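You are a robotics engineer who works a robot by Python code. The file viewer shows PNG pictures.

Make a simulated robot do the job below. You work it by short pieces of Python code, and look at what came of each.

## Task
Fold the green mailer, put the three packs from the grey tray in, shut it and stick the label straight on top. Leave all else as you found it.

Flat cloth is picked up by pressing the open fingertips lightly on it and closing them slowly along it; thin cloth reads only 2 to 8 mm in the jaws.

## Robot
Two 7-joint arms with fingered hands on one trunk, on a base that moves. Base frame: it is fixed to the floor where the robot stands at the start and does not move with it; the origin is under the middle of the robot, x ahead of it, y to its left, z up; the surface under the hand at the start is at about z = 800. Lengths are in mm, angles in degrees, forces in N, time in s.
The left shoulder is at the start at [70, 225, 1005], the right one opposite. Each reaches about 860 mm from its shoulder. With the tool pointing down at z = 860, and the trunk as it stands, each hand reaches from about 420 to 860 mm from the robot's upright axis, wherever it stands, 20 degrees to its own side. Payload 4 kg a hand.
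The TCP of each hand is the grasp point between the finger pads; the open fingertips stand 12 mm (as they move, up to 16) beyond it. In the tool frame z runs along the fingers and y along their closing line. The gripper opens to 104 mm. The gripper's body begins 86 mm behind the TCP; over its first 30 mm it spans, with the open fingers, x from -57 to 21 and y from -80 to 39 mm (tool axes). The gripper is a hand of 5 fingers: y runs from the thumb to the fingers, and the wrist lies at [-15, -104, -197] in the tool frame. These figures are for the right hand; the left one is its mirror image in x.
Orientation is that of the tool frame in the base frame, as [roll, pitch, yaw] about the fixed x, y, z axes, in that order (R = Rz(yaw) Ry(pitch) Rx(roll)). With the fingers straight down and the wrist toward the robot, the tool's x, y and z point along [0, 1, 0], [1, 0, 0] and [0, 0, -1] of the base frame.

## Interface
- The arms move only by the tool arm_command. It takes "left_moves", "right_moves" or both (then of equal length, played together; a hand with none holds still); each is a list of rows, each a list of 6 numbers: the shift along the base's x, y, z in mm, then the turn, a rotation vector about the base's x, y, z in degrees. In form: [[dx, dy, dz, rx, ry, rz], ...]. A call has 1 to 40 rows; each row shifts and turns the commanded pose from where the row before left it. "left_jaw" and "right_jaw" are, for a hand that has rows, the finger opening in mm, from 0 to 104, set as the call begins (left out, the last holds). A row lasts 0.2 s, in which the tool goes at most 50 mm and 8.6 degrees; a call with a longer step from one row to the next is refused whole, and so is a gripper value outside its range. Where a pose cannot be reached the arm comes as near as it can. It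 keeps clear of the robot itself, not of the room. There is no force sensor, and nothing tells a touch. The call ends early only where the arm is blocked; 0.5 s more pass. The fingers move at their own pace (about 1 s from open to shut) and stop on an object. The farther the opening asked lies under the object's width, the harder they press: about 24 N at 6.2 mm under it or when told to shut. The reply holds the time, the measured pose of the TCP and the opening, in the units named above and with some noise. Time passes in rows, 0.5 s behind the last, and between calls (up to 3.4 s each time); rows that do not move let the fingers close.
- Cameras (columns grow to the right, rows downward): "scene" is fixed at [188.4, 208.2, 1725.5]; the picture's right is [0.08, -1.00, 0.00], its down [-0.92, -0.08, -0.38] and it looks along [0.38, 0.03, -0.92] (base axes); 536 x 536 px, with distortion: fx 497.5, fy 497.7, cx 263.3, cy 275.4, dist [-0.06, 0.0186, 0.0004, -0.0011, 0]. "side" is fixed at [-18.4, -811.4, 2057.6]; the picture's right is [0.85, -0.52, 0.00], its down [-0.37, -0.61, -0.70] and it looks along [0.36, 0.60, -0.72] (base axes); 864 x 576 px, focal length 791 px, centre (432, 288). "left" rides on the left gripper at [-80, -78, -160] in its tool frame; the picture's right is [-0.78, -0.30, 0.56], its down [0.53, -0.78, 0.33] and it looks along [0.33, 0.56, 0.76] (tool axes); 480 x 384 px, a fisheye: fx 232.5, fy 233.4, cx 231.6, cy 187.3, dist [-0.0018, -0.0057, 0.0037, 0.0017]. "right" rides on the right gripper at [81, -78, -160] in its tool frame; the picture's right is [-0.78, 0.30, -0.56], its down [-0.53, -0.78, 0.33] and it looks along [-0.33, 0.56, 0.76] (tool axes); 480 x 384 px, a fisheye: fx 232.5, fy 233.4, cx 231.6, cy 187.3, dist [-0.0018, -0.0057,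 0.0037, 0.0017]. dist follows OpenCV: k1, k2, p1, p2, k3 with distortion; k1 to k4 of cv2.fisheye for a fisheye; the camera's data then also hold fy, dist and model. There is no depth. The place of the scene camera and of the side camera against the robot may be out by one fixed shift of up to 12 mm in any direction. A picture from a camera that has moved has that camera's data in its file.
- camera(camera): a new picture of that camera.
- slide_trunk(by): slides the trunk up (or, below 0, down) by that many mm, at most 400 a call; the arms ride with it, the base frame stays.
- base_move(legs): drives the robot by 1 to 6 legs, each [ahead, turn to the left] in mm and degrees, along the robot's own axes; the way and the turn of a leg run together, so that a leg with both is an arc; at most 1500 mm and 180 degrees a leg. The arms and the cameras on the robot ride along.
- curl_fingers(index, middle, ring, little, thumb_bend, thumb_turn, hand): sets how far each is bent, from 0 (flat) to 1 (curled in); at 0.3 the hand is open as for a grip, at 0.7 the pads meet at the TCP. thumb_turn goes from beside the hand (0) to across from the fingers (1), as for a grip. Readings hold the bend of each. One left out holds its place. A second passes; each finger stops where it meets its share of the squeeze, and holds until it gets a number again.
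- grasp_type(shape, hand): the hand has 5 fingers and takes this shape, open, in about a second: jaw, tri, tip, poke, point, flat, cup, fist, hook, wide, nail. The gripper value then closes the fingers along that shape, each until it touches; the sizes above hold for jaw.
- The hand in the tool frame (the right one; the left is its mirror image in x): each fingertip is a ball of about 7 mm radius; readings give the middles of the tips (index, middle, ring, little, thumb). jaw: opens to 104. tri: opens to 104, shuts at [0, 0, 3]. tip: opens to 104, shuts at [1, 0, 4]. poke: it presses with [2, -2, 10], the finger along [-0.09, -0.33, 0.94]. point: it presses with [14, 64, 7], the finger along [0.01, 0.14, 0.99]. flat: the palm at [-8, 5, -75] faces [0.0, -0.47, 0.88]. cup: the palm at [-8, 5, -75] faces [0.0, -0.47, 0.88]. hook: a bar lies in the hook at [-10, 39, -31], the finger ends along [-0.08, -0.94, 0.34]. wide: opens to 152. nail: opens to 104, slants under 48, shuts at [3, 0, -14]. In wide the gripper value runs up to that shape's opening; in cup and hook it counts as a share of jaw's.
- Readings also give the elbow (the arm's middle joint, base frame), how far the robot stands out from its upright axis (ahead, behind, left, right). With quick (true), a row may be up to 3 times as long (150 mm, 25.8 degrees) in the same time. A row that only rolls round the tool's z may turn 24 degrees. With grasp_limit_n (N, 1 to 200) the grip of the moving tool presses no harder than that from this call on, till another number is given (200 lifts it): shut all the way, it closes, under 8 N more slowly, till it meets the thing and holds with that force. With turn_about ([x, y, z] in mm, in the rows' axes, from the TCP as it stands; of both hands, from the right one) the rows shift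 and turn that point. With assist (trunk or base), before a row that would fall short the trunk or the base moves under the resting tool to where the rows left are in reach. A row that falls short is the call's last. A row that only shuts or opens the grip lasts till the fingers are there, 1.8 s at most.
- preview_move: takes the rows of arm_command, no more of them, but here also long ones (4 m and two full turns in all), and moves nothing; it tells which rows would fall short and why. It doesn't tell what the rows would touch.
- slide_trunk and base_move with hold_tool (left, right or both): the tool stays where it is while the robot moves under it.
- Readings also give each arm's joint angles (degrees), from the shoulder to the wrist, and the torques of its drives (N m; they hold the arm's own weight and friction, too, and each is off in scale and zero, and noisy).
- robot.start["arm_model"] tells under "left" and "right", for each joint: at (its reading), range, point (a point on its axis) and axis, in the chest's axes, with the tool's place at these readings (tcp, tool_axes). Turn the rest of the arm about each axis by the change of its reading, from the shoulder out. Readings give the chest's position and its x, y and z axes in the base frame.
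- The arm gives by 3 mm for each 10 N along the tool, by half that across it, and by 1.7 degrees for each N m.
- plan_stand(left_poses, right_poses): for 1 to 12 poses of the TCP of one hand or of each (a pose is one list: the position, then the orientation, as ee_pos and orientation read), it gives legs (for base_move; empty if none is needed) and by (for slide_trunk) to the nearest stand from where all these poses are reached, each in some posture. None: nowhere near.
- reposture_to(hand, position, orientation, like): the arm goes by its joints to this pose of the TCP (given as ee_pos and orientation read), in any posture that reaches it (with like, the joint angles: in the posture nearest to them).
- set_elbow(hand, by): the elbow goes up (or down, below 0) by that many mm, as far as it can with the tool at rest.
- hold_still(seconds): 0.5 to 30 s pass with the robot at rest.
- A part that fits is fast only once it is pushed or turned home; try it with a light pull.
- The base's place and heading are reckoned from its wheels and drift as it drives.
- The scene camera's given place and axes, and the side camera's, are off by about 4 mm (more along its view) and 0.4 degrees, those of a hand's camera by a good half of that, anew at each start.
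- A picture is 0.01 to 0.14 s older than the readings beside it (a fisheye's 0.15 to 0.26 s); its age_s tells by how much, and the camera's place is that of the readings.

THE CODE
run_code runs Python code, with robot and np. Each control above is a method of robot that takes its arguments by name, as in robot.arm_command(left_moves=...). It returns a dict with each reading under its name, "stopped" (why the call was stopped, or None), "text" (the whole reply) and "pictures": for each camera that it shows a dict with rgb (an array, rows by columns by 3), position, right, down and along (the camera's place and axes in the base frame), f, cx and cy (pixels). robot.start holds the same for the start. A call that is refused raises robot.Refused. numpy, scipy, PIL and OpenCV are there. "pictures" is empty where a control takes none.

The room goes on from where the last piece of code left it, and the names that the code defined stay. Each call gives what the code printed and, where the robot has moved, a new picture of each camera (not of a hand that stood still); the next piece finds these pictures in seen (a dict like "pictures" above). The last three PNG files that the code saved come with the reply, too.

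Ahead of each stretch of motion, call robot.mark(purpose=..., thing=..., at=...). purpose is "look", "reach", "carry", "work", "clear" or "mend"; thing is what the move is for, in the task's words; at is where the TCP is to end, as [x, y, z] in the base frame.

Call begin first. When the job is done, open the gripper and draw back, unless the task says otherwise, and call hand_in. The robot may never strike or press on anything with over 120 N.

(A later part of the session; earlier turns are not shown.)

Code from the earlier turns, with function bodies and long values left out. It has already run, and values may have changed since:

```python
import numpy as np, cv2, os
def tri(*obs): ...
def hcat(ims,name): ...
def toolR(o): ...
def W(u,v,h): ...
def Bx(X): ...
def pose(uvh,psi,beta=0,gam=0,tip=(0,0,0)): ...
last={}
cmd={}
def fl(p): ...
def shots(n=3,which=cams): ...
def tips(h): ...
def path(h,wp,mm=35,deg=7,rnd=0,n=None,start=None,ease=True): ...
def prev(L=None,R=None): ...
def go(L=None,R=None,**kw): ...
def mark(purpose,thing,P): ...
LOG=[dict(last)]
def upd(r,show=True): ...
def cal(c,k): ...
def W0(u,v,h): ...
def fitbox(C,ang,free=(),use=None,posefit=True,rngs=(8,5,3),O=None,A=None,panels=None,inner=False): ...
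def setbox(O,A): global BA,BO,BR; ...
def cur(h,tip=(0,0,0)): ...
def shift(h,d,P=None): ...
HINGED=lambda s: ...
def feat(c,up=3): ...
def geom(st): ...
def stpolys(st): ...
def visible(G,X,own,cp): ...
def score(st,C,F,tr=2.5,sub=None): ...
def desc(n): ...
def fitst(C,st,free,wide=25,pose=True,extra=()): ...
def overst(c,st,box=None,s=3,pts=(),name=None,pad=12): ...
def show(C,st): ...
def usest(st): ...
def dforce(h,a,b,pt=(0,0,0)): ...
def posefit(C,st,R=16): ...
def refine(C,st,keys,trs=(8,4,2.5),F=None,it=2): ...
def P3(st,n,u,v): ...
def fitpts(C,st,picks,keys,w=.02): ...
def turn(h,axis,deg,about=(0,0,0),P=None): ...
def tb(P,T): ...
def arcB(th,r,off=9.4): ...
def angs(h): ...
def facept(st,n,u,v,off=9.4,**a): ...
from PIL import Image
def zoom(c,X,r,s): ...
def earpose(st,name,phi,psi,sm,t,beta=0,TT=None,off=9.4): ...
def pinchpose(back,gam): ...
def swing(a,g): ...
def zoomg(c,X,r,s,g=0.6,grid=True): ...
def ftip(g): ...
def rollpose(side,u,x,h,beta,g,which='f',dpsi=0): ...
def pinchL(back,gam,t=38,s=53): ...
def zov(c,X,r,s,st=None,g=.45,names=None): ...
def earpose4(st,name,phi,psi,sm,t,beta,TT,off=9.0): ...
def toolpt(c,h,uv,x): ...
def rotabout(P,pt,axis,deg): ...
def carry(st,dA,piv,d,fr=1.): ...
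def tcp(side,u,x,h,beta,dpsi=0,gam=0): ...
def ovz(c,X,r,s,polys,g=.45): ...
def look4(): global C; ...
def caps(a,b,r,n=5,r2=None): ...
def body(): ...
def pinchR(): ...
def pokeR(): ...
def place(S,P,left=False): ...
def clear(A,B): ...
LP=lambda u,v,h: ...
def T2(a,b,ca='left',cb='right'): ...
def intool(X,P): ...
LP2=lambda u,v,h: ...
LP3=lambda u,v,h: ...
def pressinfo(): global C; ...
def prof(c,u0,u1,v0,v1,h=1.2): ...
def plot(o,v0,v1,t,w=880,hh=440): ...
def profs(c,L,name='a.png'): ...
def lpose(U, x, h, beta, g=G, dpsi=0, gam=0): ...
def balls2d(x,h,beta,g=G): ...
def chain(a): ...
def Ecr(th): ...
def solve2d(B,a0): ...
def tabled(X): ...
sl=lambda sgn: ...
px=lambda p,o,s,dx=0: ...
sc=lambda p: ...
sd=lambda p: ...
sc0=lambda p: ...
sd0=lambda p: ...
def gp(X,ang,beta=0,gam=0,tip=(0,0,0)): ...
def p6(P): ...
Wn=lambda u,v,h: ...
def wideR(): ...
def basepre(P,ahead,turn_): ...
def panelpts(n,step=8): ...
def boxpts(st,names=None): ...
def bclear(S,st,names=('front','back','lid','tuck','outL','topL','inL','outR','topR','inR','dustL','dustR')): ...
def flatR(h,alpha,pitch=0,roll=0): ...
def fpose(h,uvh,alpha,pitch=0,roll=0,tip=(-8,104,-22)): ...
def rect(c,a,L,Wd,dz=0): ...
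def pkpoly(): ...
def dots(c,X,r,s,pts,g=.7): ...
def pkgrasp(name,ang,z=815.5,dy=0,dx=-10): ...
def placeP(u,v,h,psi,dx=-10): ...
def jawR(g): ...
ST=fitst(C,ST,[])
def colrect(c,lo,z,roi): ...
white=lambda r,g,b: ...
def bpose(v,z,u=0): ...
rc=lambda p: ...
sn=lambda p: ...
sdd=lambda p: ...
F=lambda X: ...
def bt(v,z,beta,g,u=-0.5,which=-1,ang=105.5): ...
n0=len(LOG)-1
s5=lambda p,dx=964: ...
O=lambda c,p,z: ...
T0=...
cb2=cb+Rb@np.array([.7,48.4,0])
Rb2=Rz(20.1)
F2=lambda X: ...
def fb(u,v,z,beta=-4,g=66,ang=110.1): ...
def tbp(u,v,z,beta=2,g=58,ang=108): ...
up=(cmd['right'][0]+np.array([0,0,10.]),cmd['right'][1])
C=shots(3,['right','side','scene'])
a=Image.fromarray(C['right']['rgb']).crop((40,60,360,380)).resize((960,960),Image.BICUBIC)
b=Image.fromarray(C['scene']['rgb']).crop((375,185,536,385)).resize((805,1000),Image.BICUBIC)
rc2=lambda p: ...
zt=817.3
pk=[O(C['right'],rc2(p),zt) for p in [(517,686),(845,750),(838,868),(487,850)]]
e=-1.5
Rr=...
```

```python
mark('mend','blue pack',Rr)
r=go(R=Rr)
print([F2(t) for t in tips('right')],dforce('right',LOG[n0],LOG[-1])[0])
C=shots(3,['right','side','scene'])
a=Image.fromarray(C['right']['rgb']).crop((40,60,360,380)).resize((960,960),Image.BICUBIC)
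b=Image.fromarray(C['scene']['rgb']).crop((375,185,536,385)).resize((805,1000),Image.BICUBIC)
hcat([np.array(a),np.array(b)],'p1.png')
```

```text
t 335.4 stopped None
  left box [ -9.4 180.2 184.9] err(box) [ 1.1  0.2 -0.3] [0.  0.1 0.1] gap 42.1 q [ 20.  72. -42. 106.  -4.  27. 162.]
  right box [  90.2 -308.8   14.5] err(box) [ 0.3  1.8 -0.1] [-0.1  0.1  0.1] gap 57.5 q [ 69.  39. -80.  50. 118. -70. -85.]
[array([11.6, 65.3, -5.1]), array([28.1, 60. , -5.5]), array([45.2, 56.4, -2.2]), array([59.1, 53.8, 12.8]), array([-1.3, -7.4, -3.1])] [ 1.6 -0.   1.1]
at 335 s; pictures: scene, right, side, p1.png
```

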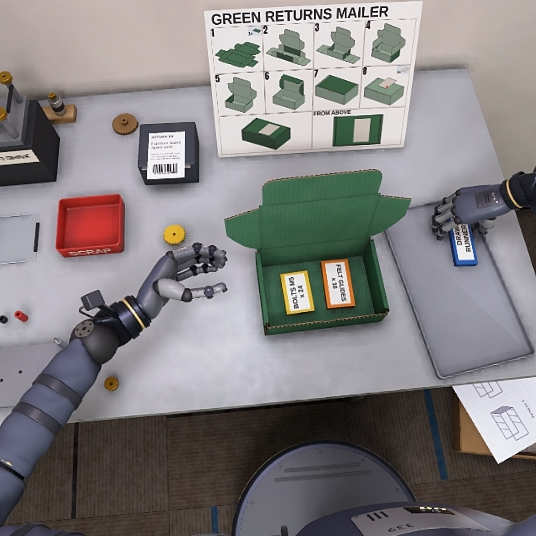

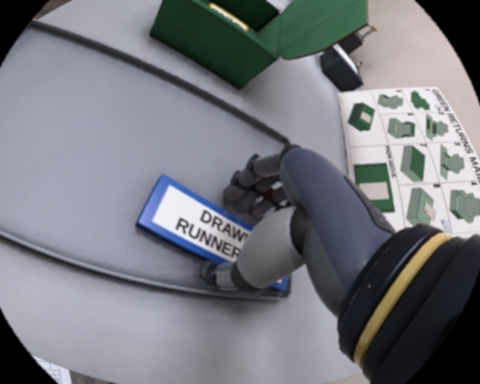

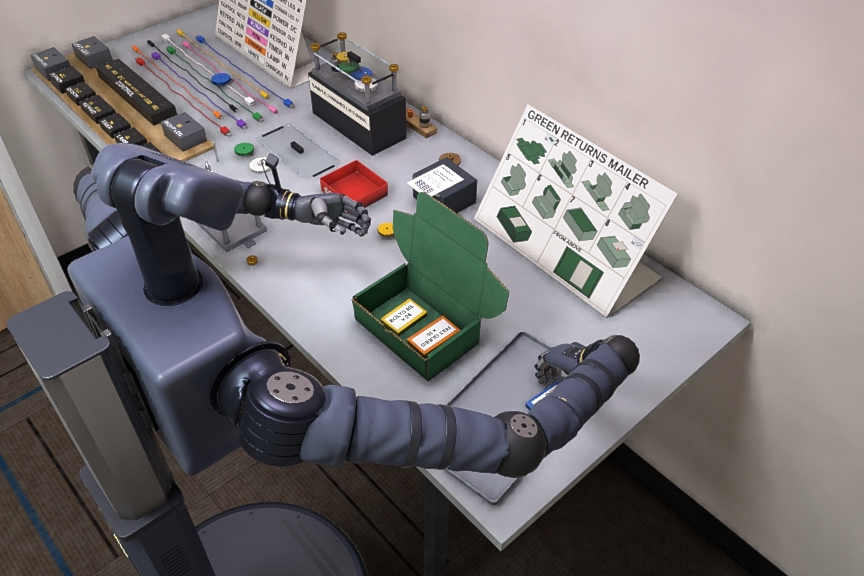

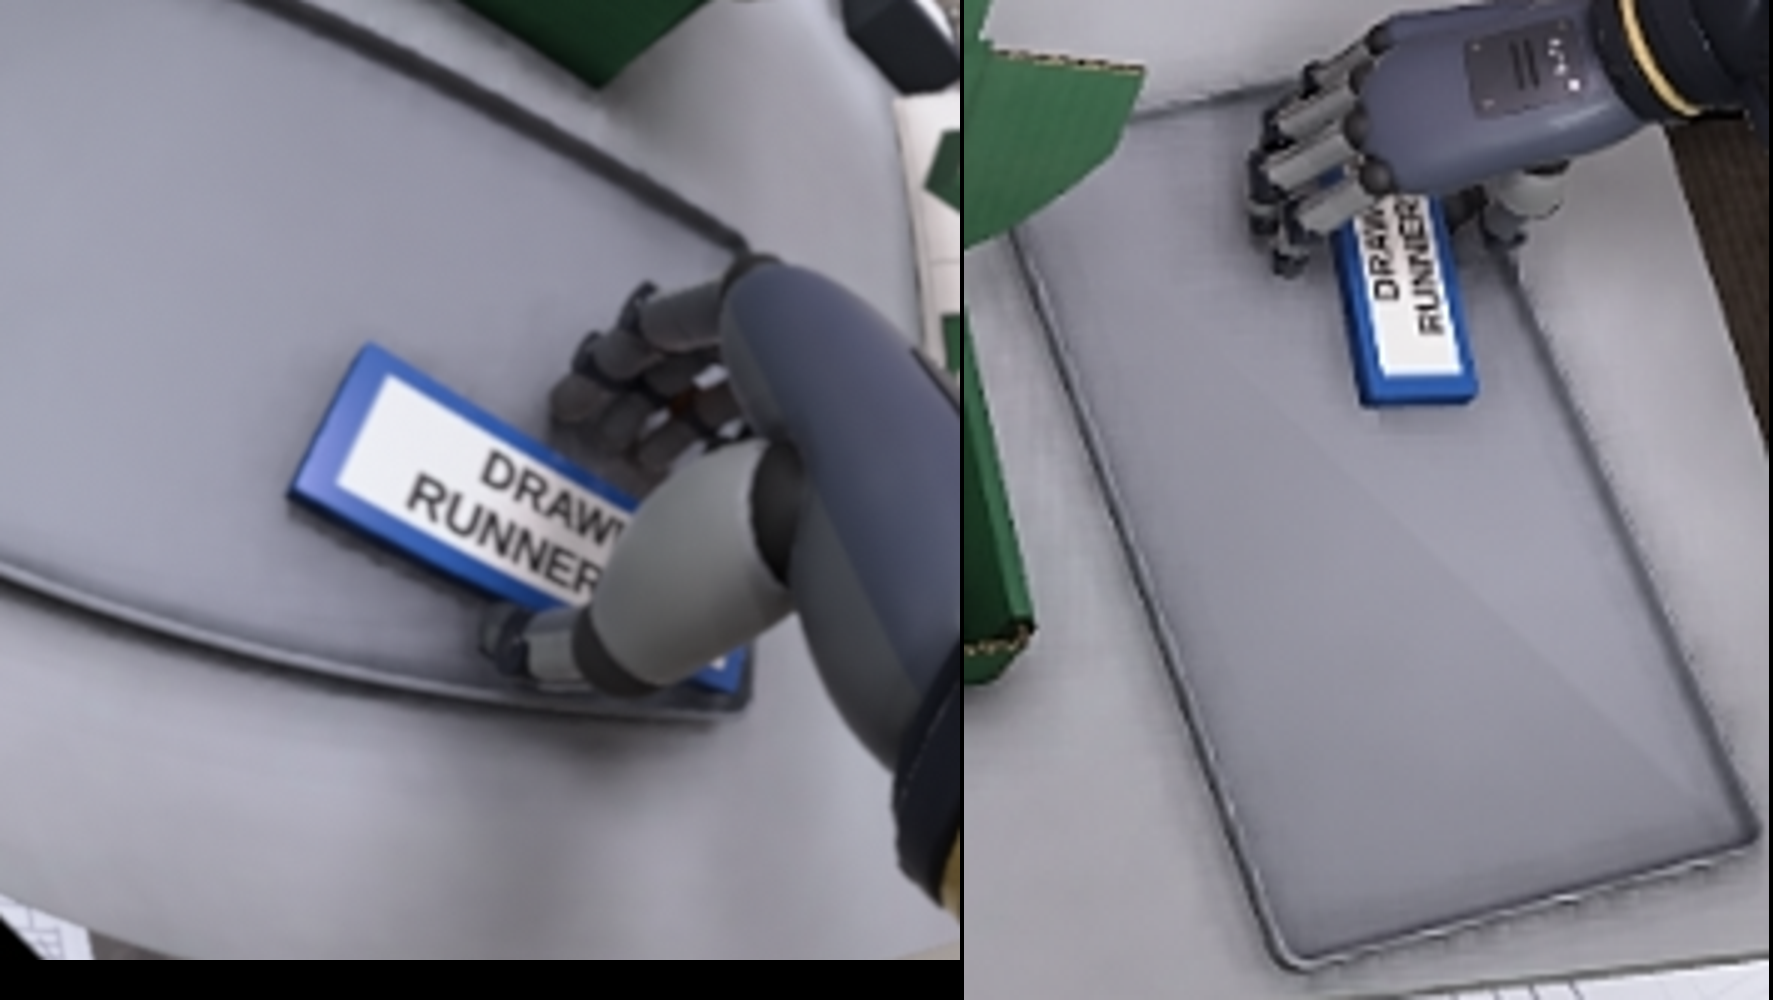

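```python
mark('reach','blue pack',[cmd['right']])
r=go(R=[cmd['right']],right_jaw=35)
print(last['right_fingertips'],[F2(t) for t in tips('right')])
ft=np.array(last['right_fingertips']);sep=ft[:2,1].mean()-ft[4,1];print('sep',sep)
if sep>52:
    th=ft[4].copy();th[0]=0;th[2]=3
    t0=F2(cmd['right'][0]+cmd['right'][1]@th);print(t0)
    def tq(u,v,z,ang): p=cb2+Rb2@np.array([u,v,0]);return gp([p[0],p[1],z],ang,0,tip=th)
    d=np.array([4.5,-47,0])@Rb2
    A_=tq(-40,-8,815.2,99);B_=tq(-42+d[0],-12-1.5+d[1],815.2,97)
    Rr=path('right',[tq(t0[0]-10,t0[1]+2,815.4,96),A_,B_],mm=14,rnd=.3)
    print([F2(P[0]+P[1]@th) for P in Rr])
    r=prev(None,Rr)
    mark('mend','grey tray',Rr)
    r=go(R=Rr)
    print(last['right_fingertips'],[F2(t) for t in tips('right')])
C=shots(3,['right','side','scene'])
a=Image.fromarray(C['right']['rgb']).crop((40,60,360,380)).resize((960,960),Image.BICUBIC)
b=Image.fromarray(C['scene']['rgb']).crop((375,185,536,385)).resize((805,1000),Image.BICUBIC)
hcat([np.array(a),np.array(b)],'p1.png')
```

```text
t 336.5 stopped None
  left box [ -9.2 180.6 184.5] err(box) [ 1.2  0.6 -0.7] [0.  0.1 0.1] gap 42.1 q [ 20.  72. -42. 106.  -4.  27. 162.]
  right box [  91.2 -307.6   15.9] err(box) [1.3 3.  1.3] [-0.   0.   0.1] gap 39.3 q [ 69.  39. -80.  50. 118. -70. -85.]
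[[5.8, 29.6, 4.2], [-11.2, 29.1, 4.3], [-27.5, 29.3, -0.1], [-41.3, 27.0, -13.0], [1.1, -25.1, 3.3]] [array([11.8, 59.5, -3.6]), array([28. , 54.5, -3.7]), array([43.8, 50.4,  0.7]), array([56.5, 44.5, 13.6]), array([ 1.8,  5.5, -2.7])]
sep 54.45
[ 1.   2.5 -3.7]
[array([-5.2,  3.5, -2.9]), array([-17.8,   0.7,  -2.4]), array([-29.5,  -4.8,  -2.4]), array([-38.2, -14.9,  -2.5]), array([-44.3, -26.9,  -2.5]), array([-48.6, -39.6,  -2.5]), array([-52.2, -52.7,  -2.5]), array([-53.9, -59.2,  -2.5])]
PREVIEW: every row is in reach
right fingertips at the last pose, as now bent (base frame): [[642.0, -204.0, 815.0], [659.0, -202.0, 815.0], [676.0, -200.0, 819.0], [690.0, -200.0, 832.0], [654.0, -257.0, 816.0]]
t 338.5 stopped None
  left box [ -9.2 180.4 184.4] err(box) [ 1.2  0.4 -0.8] [0.  0.1 0.1] gap 42.1 q [ 20.  71. -42. 105.  -4.  27. 162.]
  right box [  45.  -377.8   15.4] err(box) [ 1.5  1.7 -0.4] [-0.1  0.2  0. ] gap 39.5 q [ 66.  49. -79.  56. 120. -73. -92.]
[[5.8, 29.6, 4.2], [-11.2, 29.1, 4.3], [-27.2, 29.5, -0.5], [-41.7, 25.8, -13.1], [1.2, -25.3, 2.7]] [array([-45.5,  -3.1,  -4.1]), array([-29.1,  -7.4,  -4.3]), array([-13.4, -10.7,   0.5]), array([ -0. , -17.6,  13. ]), array([-53.5, -57.6,  -2.6])]
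at 339 s; pictures: scene, right, side, p1.png
```

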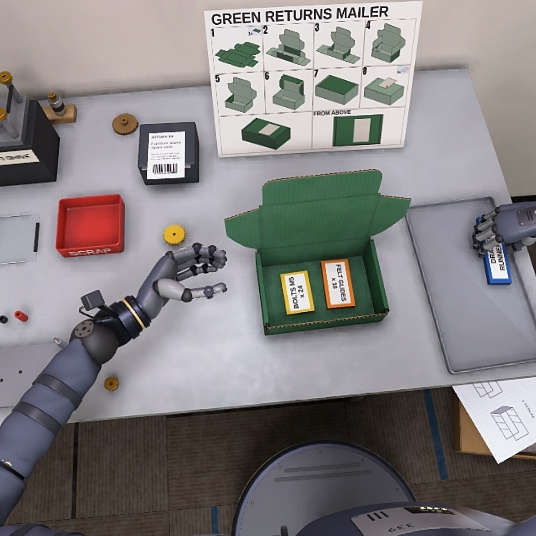

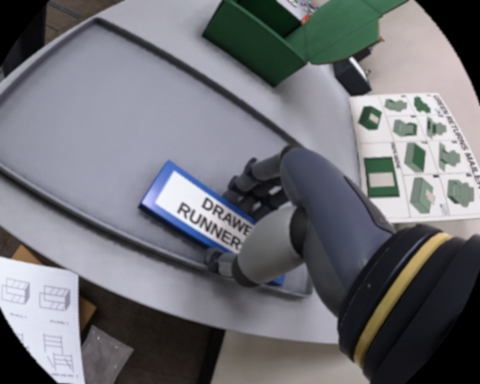

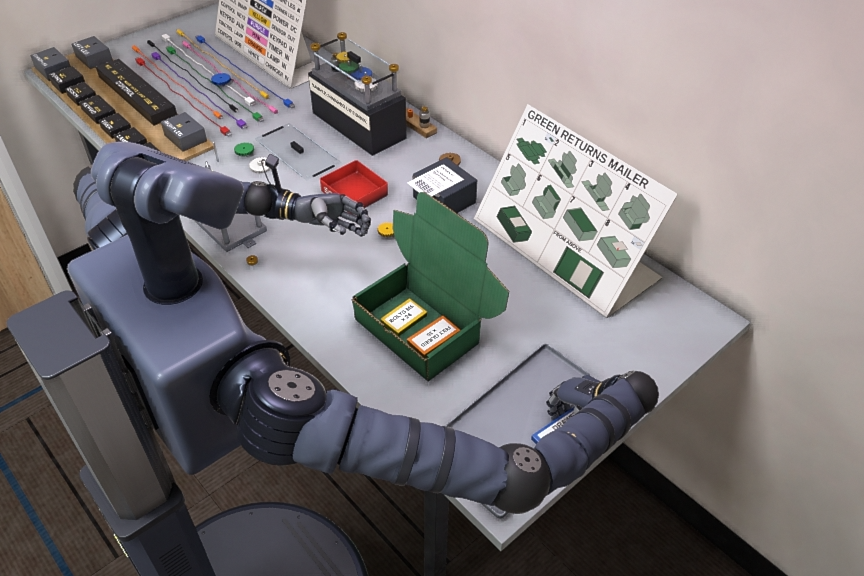

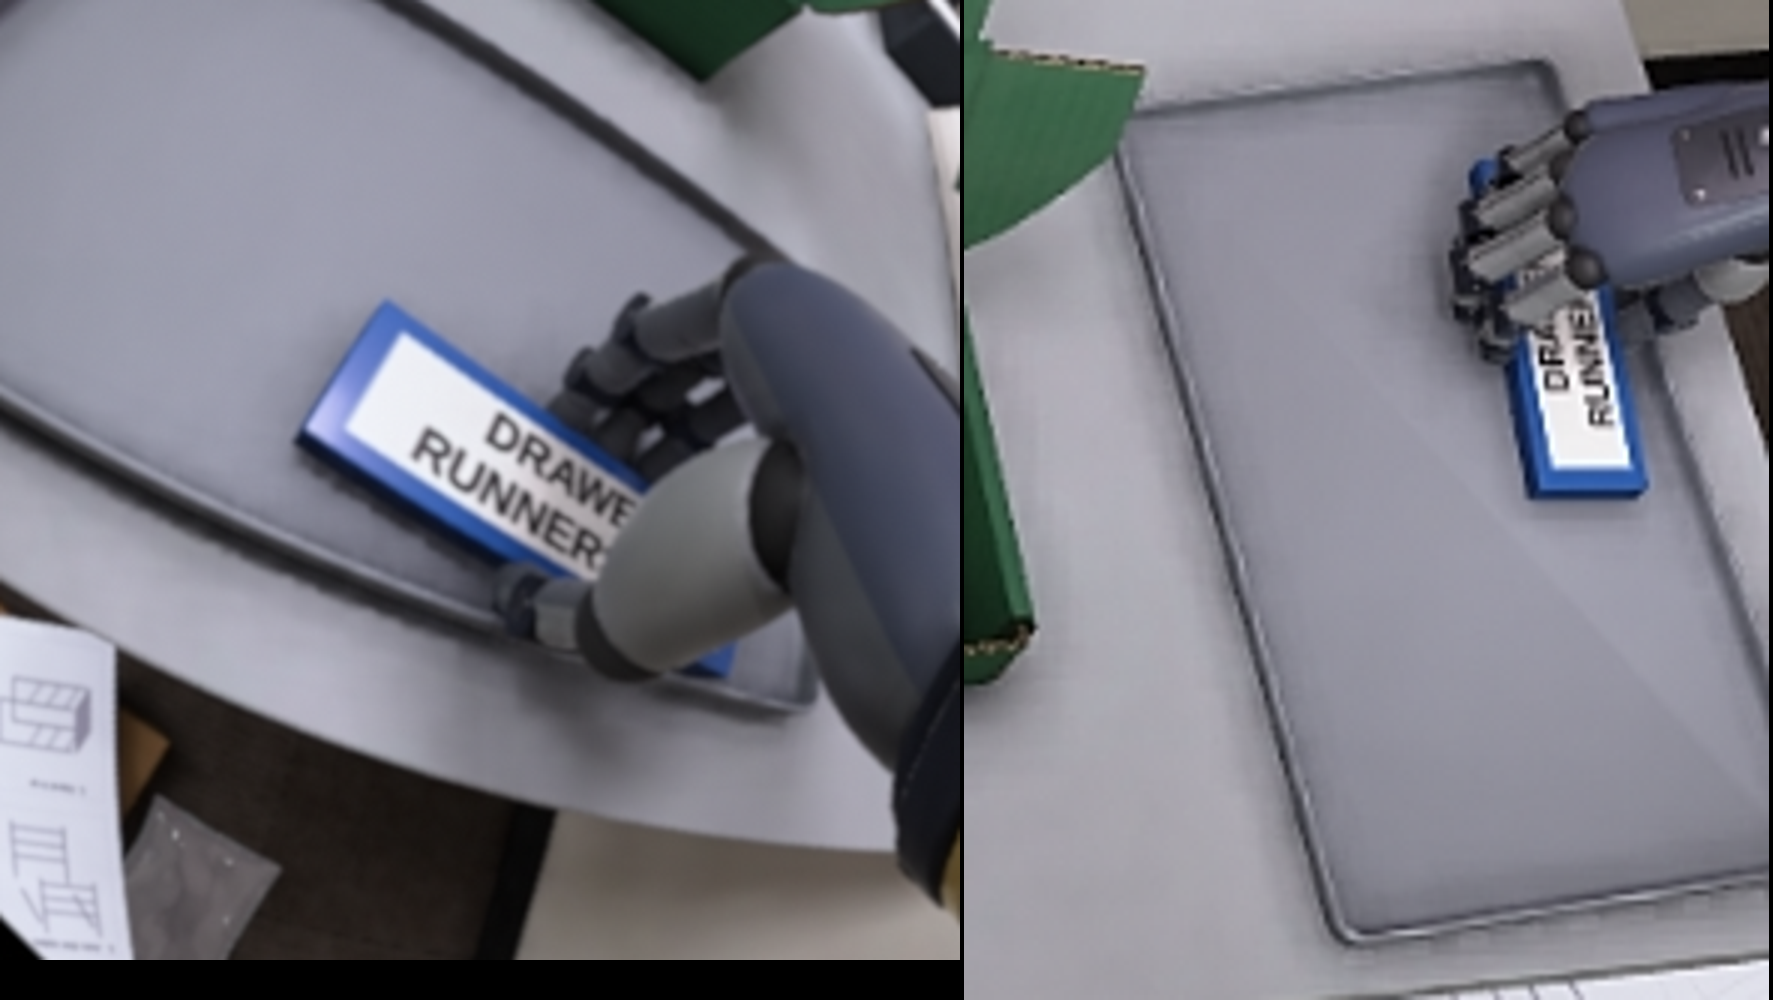

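```python
nl=O(C['scene'],s5((1345,945)),815);fr_=O(C['scene'],s5((1553,59)),815);print(nl-T0['nl'],fr_-T0['fr'])
Pm=(np.array(last['right_ee_pos']),toolR(last['right_orientation']));TL=lambda X:((np.ravel(X)-Pm[0])@Pm[1]).round(1)
for a,b in [((401,330),(1553,469)),((346,431),(1631,466)),((388,299),(1536,487)),((297,437),(1649,483))]:
    x,e=tri((C['right'],rc2(a)),(C['scene'],s5(b)));print(TL(x),e)
print([TL(O(C['right'],rc2(p),818.5)) for p in [(388,299),(297,437),(520,553),(722,675),(630,470)]])
def packS(x0,L=148.7,Wd=44.5,y0=2): return [(np.array([x0+a,y0+b,5.]),7.5) for a in np.linspace(-L/2+6,L/2-6,11) for b in(-Wd/2+6,Wd/2-6)]
S=jawR(44)+packS(-14)
wp=[shift('right',(-3,6,80)),pose((-20,-215,114),35),pose((-8,-90,114),3),pose((2,12,110),0)]
Rr=path('right',wp,mm=42,deg=8,rnd=.28);print(len(Rr),[bclear(place(S,P),ST) for P in Rr])
print([round(clear(place(S,P),place(jawR(42),cmd['left'],True))) for P in Rr])
Rd=path('right',[pose((2,12,27),0)],start=Rr[-1],mm=24);print([bclear(place(jawR(53)+packS(-14),P),ST) for P in Rd])
r=prev(None,Rr+Rd)
```

```text
[-15.41 -14.36   0.  ] [-9.6   5.72 -0.  ]
[60.7 19.1  1.8] [array([-1.2, -0.3]), array([-0.2, -0.5])]
[ 60.2 -13.8   2.8] [array([-1.2, -0.3]), array([-0.2, -0.4])]
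[67.6 26.6  4. ] [array([-0.8, -0.2]), array([-0.1, -0.3])]
[ 68.7 -20.8   4.6] [array([0.8, 0.2]), array([0.1, 0.3])]
[array([67.3, 23.9, -0.5]), array([ 69.5, -22.9,  -0.4]), array([  4.7, -19.5,  -0.6]), array([-76. , -25.1,  -0.9]), array([-20.3,  21. ,  -0.8])]
15 [(166, 'dustR'), (149, 'dustR'), (127, 'dustR'), (107, 'dustR'), (89, 'dustR'), (73, 'dustR'), (59, 'dustR'), (47, 'dustR'), (33, 'outR'), (28, 'topR'), (28, 'topR'), (27, 'dustR'), (24, 'lid'), (21, 'lid'), (19, 'lid')]
[498, 480, 454, 430, 407, 385, 362, 332, 303, 274, 236, 187, 144, 108, 92]
[(16, 'lid'), (14, 'lid'), (12, 'lid'), (10, 'back'), (9, 'back')]
PREVIEW: every row is in reach
right fingertips at the last pose, as now bent (base frame): [[559.0, 155.0, 826.0], [562.0, 138.0, 826.0], [566.0, 123.0, 830.0], [566.0, 107.0, 843.0], [506.0, 139.0, 827.0]]
at 339 s; pictures: scene, side
```

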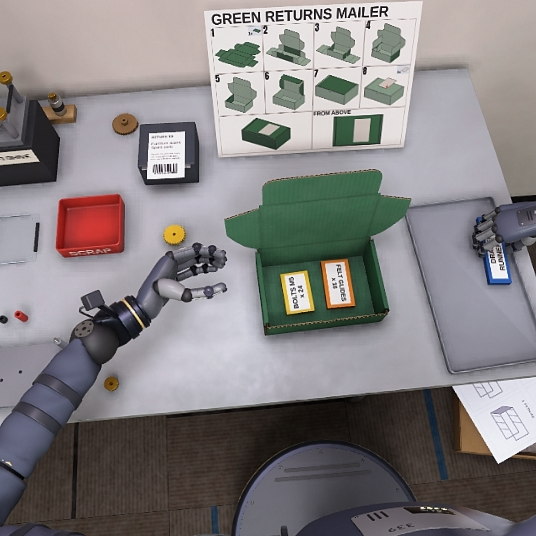

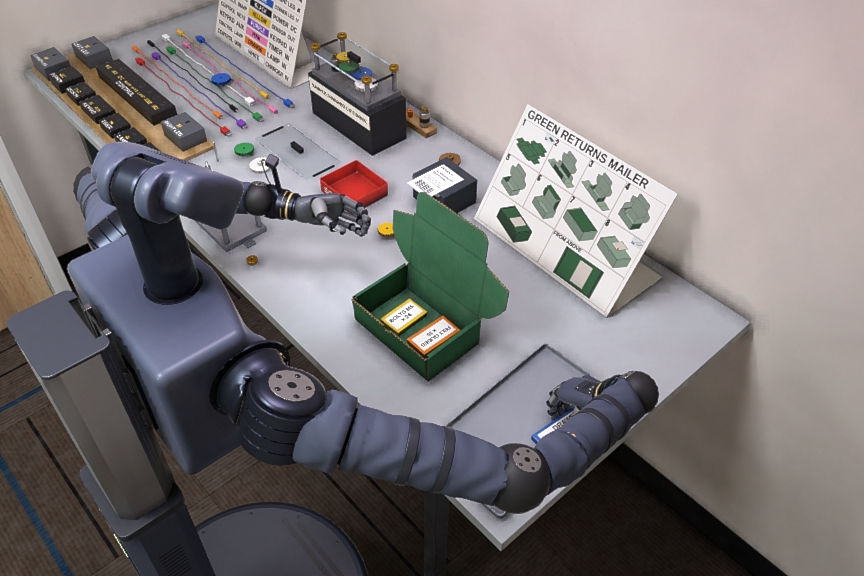

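```python
S=jawR(44)+packS(-6)
wp=[shift('right',(-3,6,80)),pose((-20,-215,114),35),pose((-8,-90,114),3),pose((1,6,110),0)]
Rr=path('right',wp,mm=42,deg=8,rnd=.28)
mark('carry','blue pack',[pose((1,6,27.5),0)])
r=go(R=Rr);print(last['right_fingertips'])
C=shots(2)
hcat([zoomg(C['right'],cmd['right'][0],110,4,.8),zoomg(C['side'],W(0,0,70),85,5,.7)],'p1.png')
```

```text
t 342.0 stopped None
  left box [ -9.2 180.6 184.8] err(box) [ 1.2  0.6 -0.4] [0.  0.1 0.1] gap 42.1 q [ 20.  72. -42. 106.  -4.  27. 163.]
  right box [  1.    5.6 111. ] err(box) [-0.  -0.4  1. ] [-0.   0.   0.2] gap 39.4 q [ 76.  15. -87. 104.  39. -90.  86.]
[[5.8, 29.6, 4.2], [-11.2, 29.1, 4.3], [-27.2, 29.5, -0.5], [-41.7, 25.8, -13.1], [1.2, -25.3, 2.7]]
origin 114 119 scale 4
origin 329 223 scale 5
at 342 s; pictures: scene, right, side, p1.png
```

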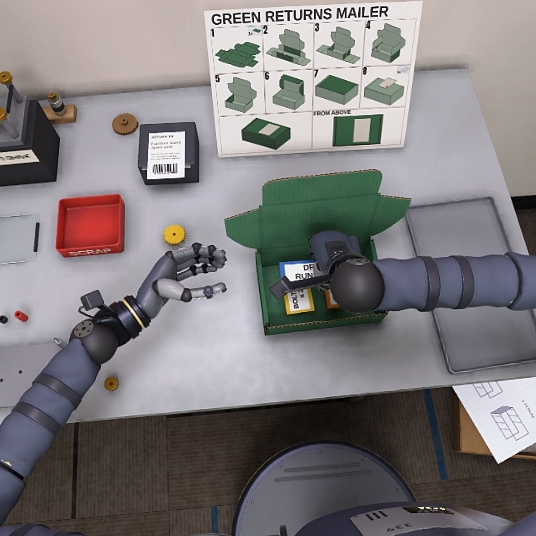

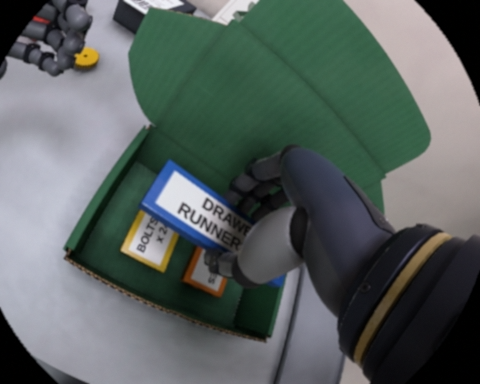

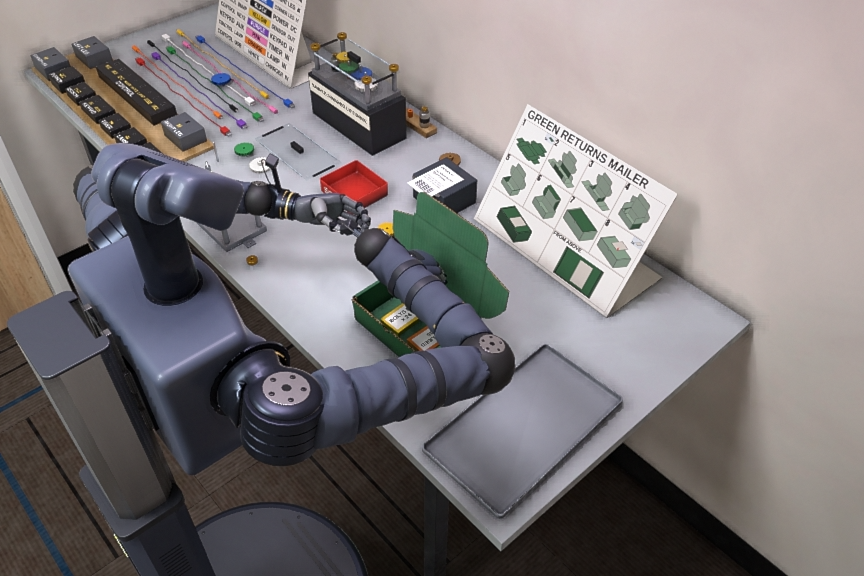

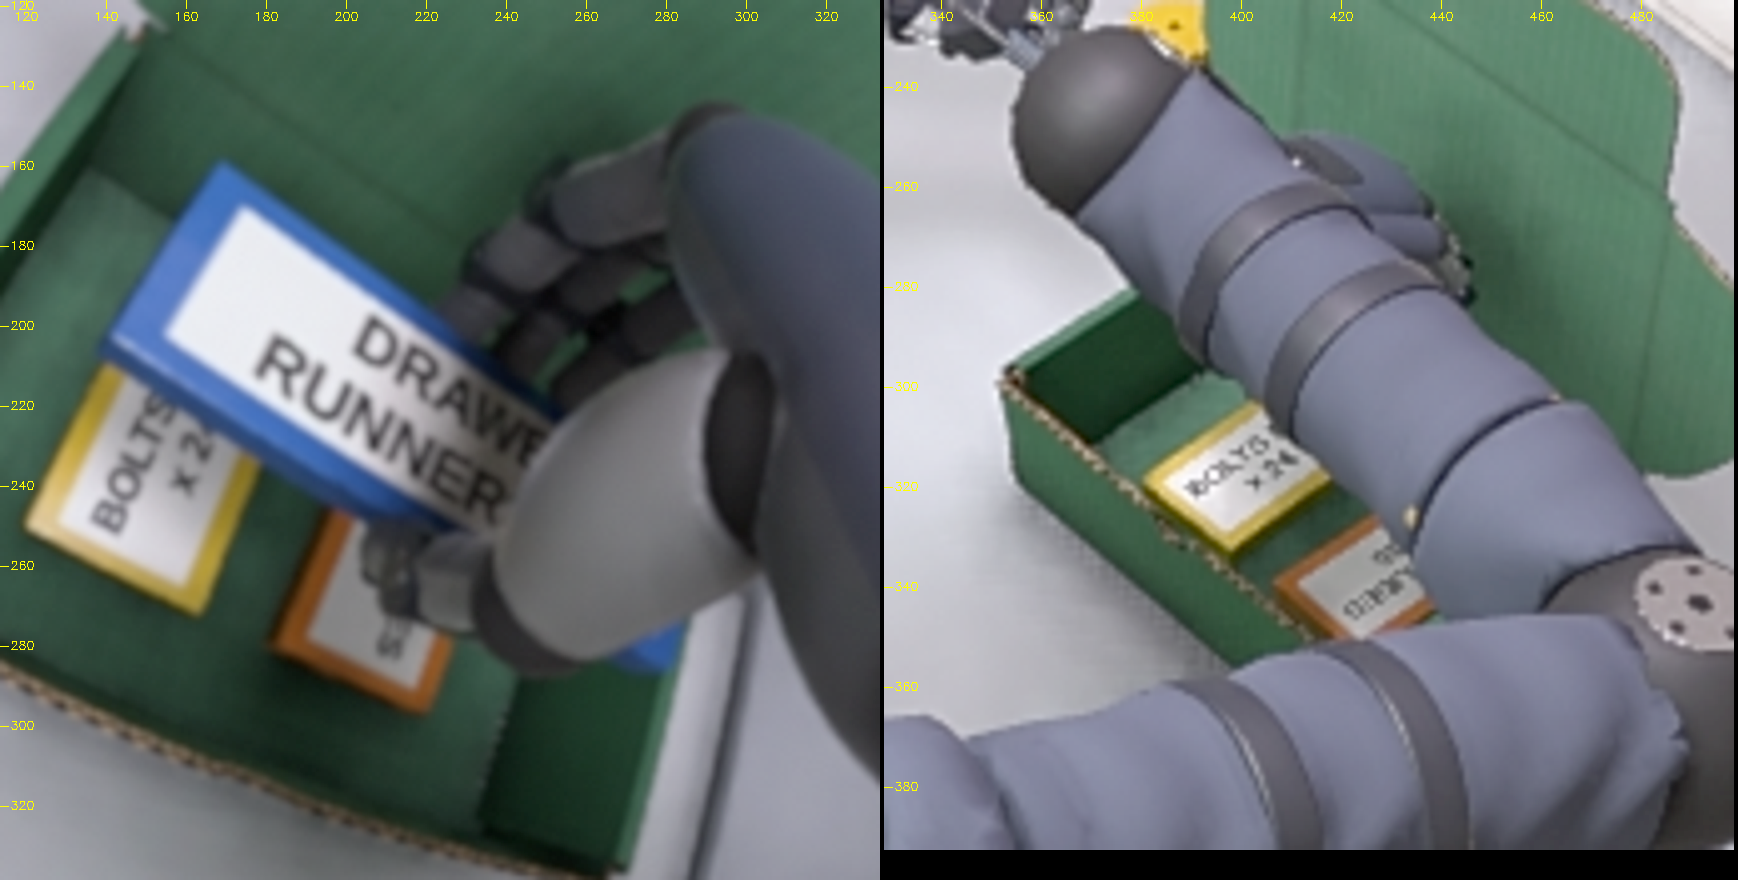

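```python
Pd=pose((2,5,26.8),0)
Rd=path('right',[Pd],mm=22)
mark('carry','blue pack',Rd)
r=go(R=Rd);print([Bx(t).round(1) for t in tips('right')])
mark('clear','blue pack',Rd)
r=go(R=[Pd],right_jaw=54);print([Bx(t).round(1) for t in tips('right')])
C=shots(3)
hcat([zoomg(C['right'],cmd['right'][0],110,4,.8),zoomg(C['scene'],W(0,0,70),85,5,.7)],'p1.png')
hcat([zoomg(C['scene'],[930,130,900],110,6,.9)],'p2.png')
```

```text
t 343.4 stopped None
  left box [ -9.8 180.5 184.8] err(box) [ 0.6  0.5 -0.4] [0. 0. 0.] gap 42.1 q [ 20.  71. -42. 105.  -4.  27. 162.]
  right box [ 1.1  5.3 28.1] err(box) [-0.9  0.3  1.3] [ 0.  -0.1  0.3] gap 39.5 q [ 68.  14. -93.  99.  30. -82.  88.]
[array([29.3, 12.3, 24.6]), array([30. , -5.5, 25.1]), array([ 30.1, -22.8,  26.8]), array([ 27.1, -36.3,  41.2]), array([-25.1,   4.4,  24.7])]
t 344.9 stopped None
  left box [ -9.3 180.6 184.6] err(box) [ 1.1  0.6 -0.6] [0.  0.1 0.1] gap 42.1 q [ 20.  71. -42. 105.  -4.  27. 162.]
  right box [ 1.   5.  26.6] err(box) [-1.  -0.  -0.2] [-0.   0.   0.3] gap 54.9 q [ 68.  15. -93.  99.  30. -82.  88.]
[array([37.6, 11. , 22.6]), array([35.3, -5.2, 22.9]), array([ 36.4, -21.9,  25. ]), array([ 37. , -38.1,  39.5]), array([-34.2,   5. ,  23.3])]
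origin 118 115 scale 4
origin 235 195 scale 5
origin 219 -8 scale 6
at 345 s; pictures: scene, right, side, p1.png, p2.png
```

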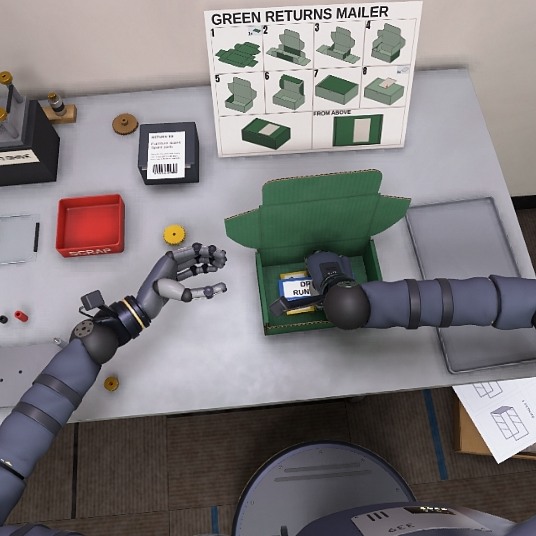

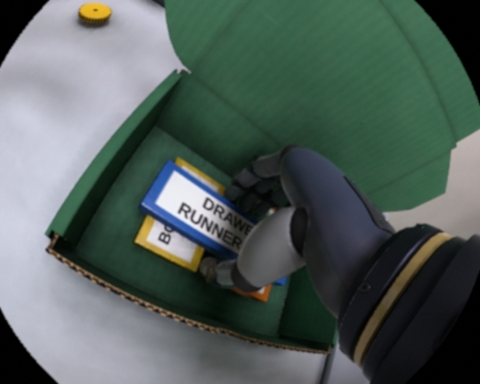

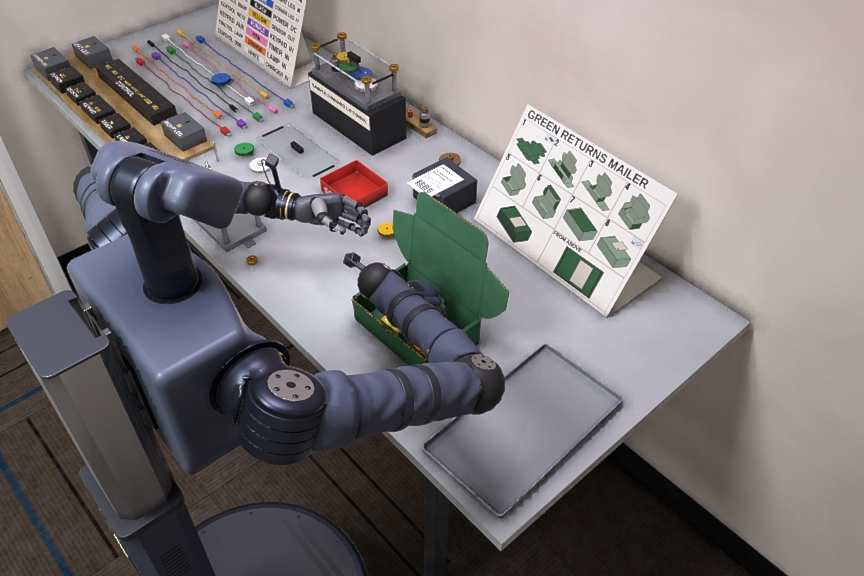

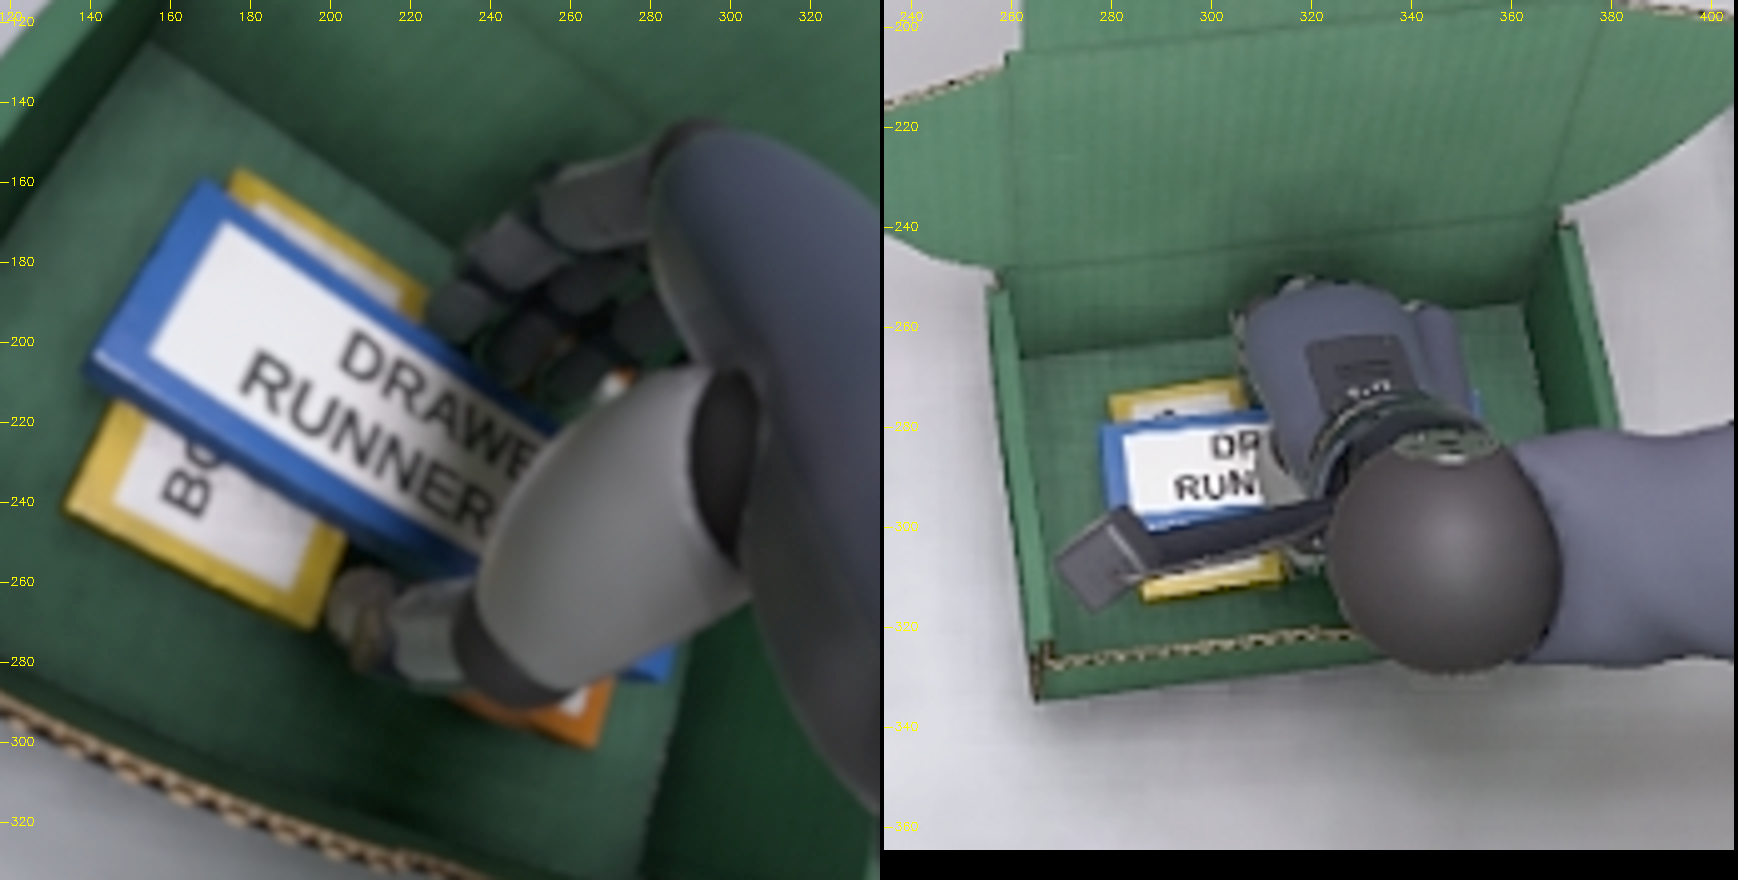

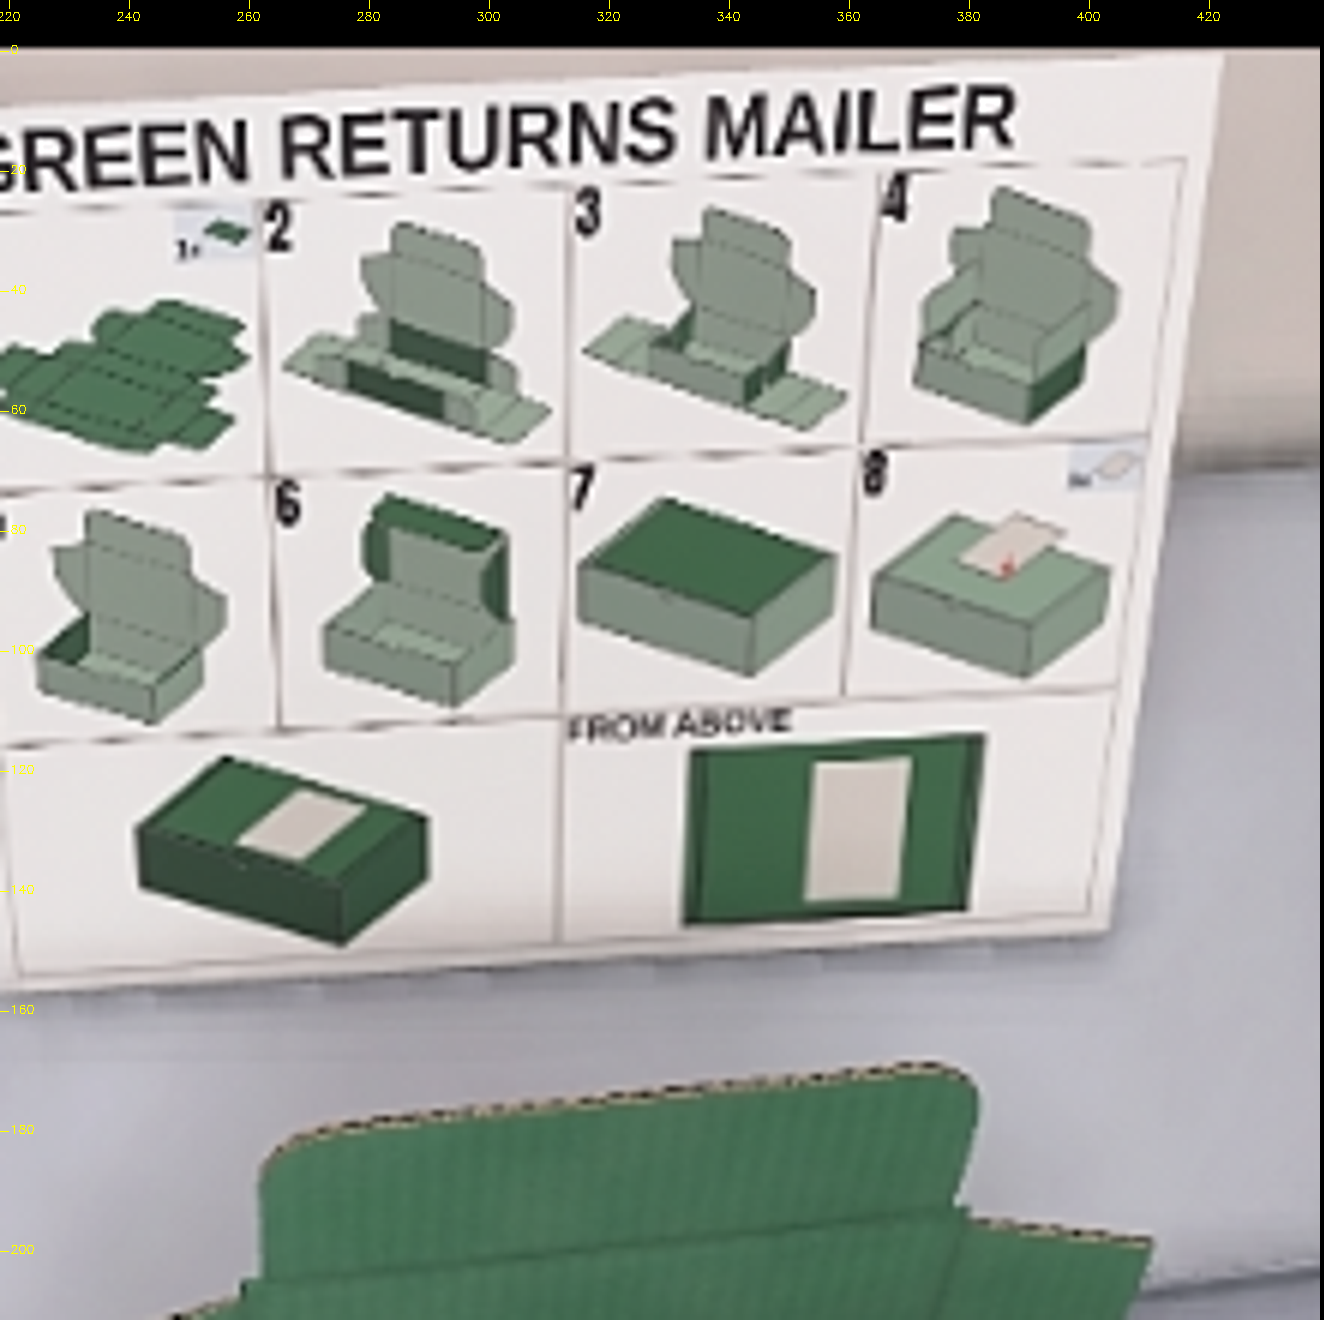

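```python
robot.mark(purpose='reach',thing='green mailer: lid flaps',at=fl(cmd['left'][0]))
r=robot.grasp_type(shape='flat',hand='left');upd(r)
print(last['left_fingertips'],last['left_bend'],[Bx(t).round(1) for t in tips('left')])
C=shots(3)
ST=fitst(C,ST,['back','front','lid','tuck','dustL','dustR'],wide=6);usest(ST)
tp=list(tips('left'))
hcat([dots(C['scene'],W(20,190,170),65,7,tp),dots(C['side'],W(20,190,170),65,7,tp)],'p1.png')
hcat([dots(C['left'],W(40,190,170),150,3,tp),overst(C['right'],ST,None,None,[])],'p2.png')
```

```text
t 345.8 stopped None
  left box [ -9.2 180.6 184.7] err(box) [ 1.2  0.6 -0.5] [0.  0.1 0.1] gap 96.0 q [ 20.  71. -42. 105.  -4.  27. 162.]
  right box [ 1.1  4.9 26.7] err(box) [-0.9 -0.1 -0.1] [-0.   0.   0.3] gap 53.9 q [ 68.  15. -93.  99.  30. -82.  88.]
[[-11.7, 91.2, -19.4], [11.2, 102.2, -15.2], [32.0, 95.0, -20.9], [53.5, 70.4, -29.8], [-46.1, 53.3, -46.3]] [0.05, 0.03, 0.02, 0.1, 0.33, 0.19] [array([ 83.6, 195.6, 183.5]), array([ 91. , 191.2, 159.3]), array([ 81.3, 197.4, 139.7]), array([ 54.3, 207.7, 121.9]), array([ 52.2, 223.9, 223. ])]
{'x': 531.8, 'y': 129.4, 'z': 802.4, 'A': 11.9, 'front': 83.8, 'efL': 88.0, 'efR': 90.0, 'pitch': 0.0, 'roll': 0.0, 'back': 85.5, 'lid': -1.5, 'tuck': 4.0, 'outL': 90.0, 'outR': 89.0, 'dustL': 0.5, 'dustR': -2.0, 'ebR': 90.0, 'ebL': 90.0, 'topR': 85.0, 'inR': 95.0, 'topL': 85.0, 'inL': 95.0} start-frame [ 74.3 -57.2  -0. ]
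origin 147 195 scale 7
origin 295 156 scale 7
origin 54 33 scale 3
at 346 s; pictures: scene, left, side, p1.png, p2.png
```

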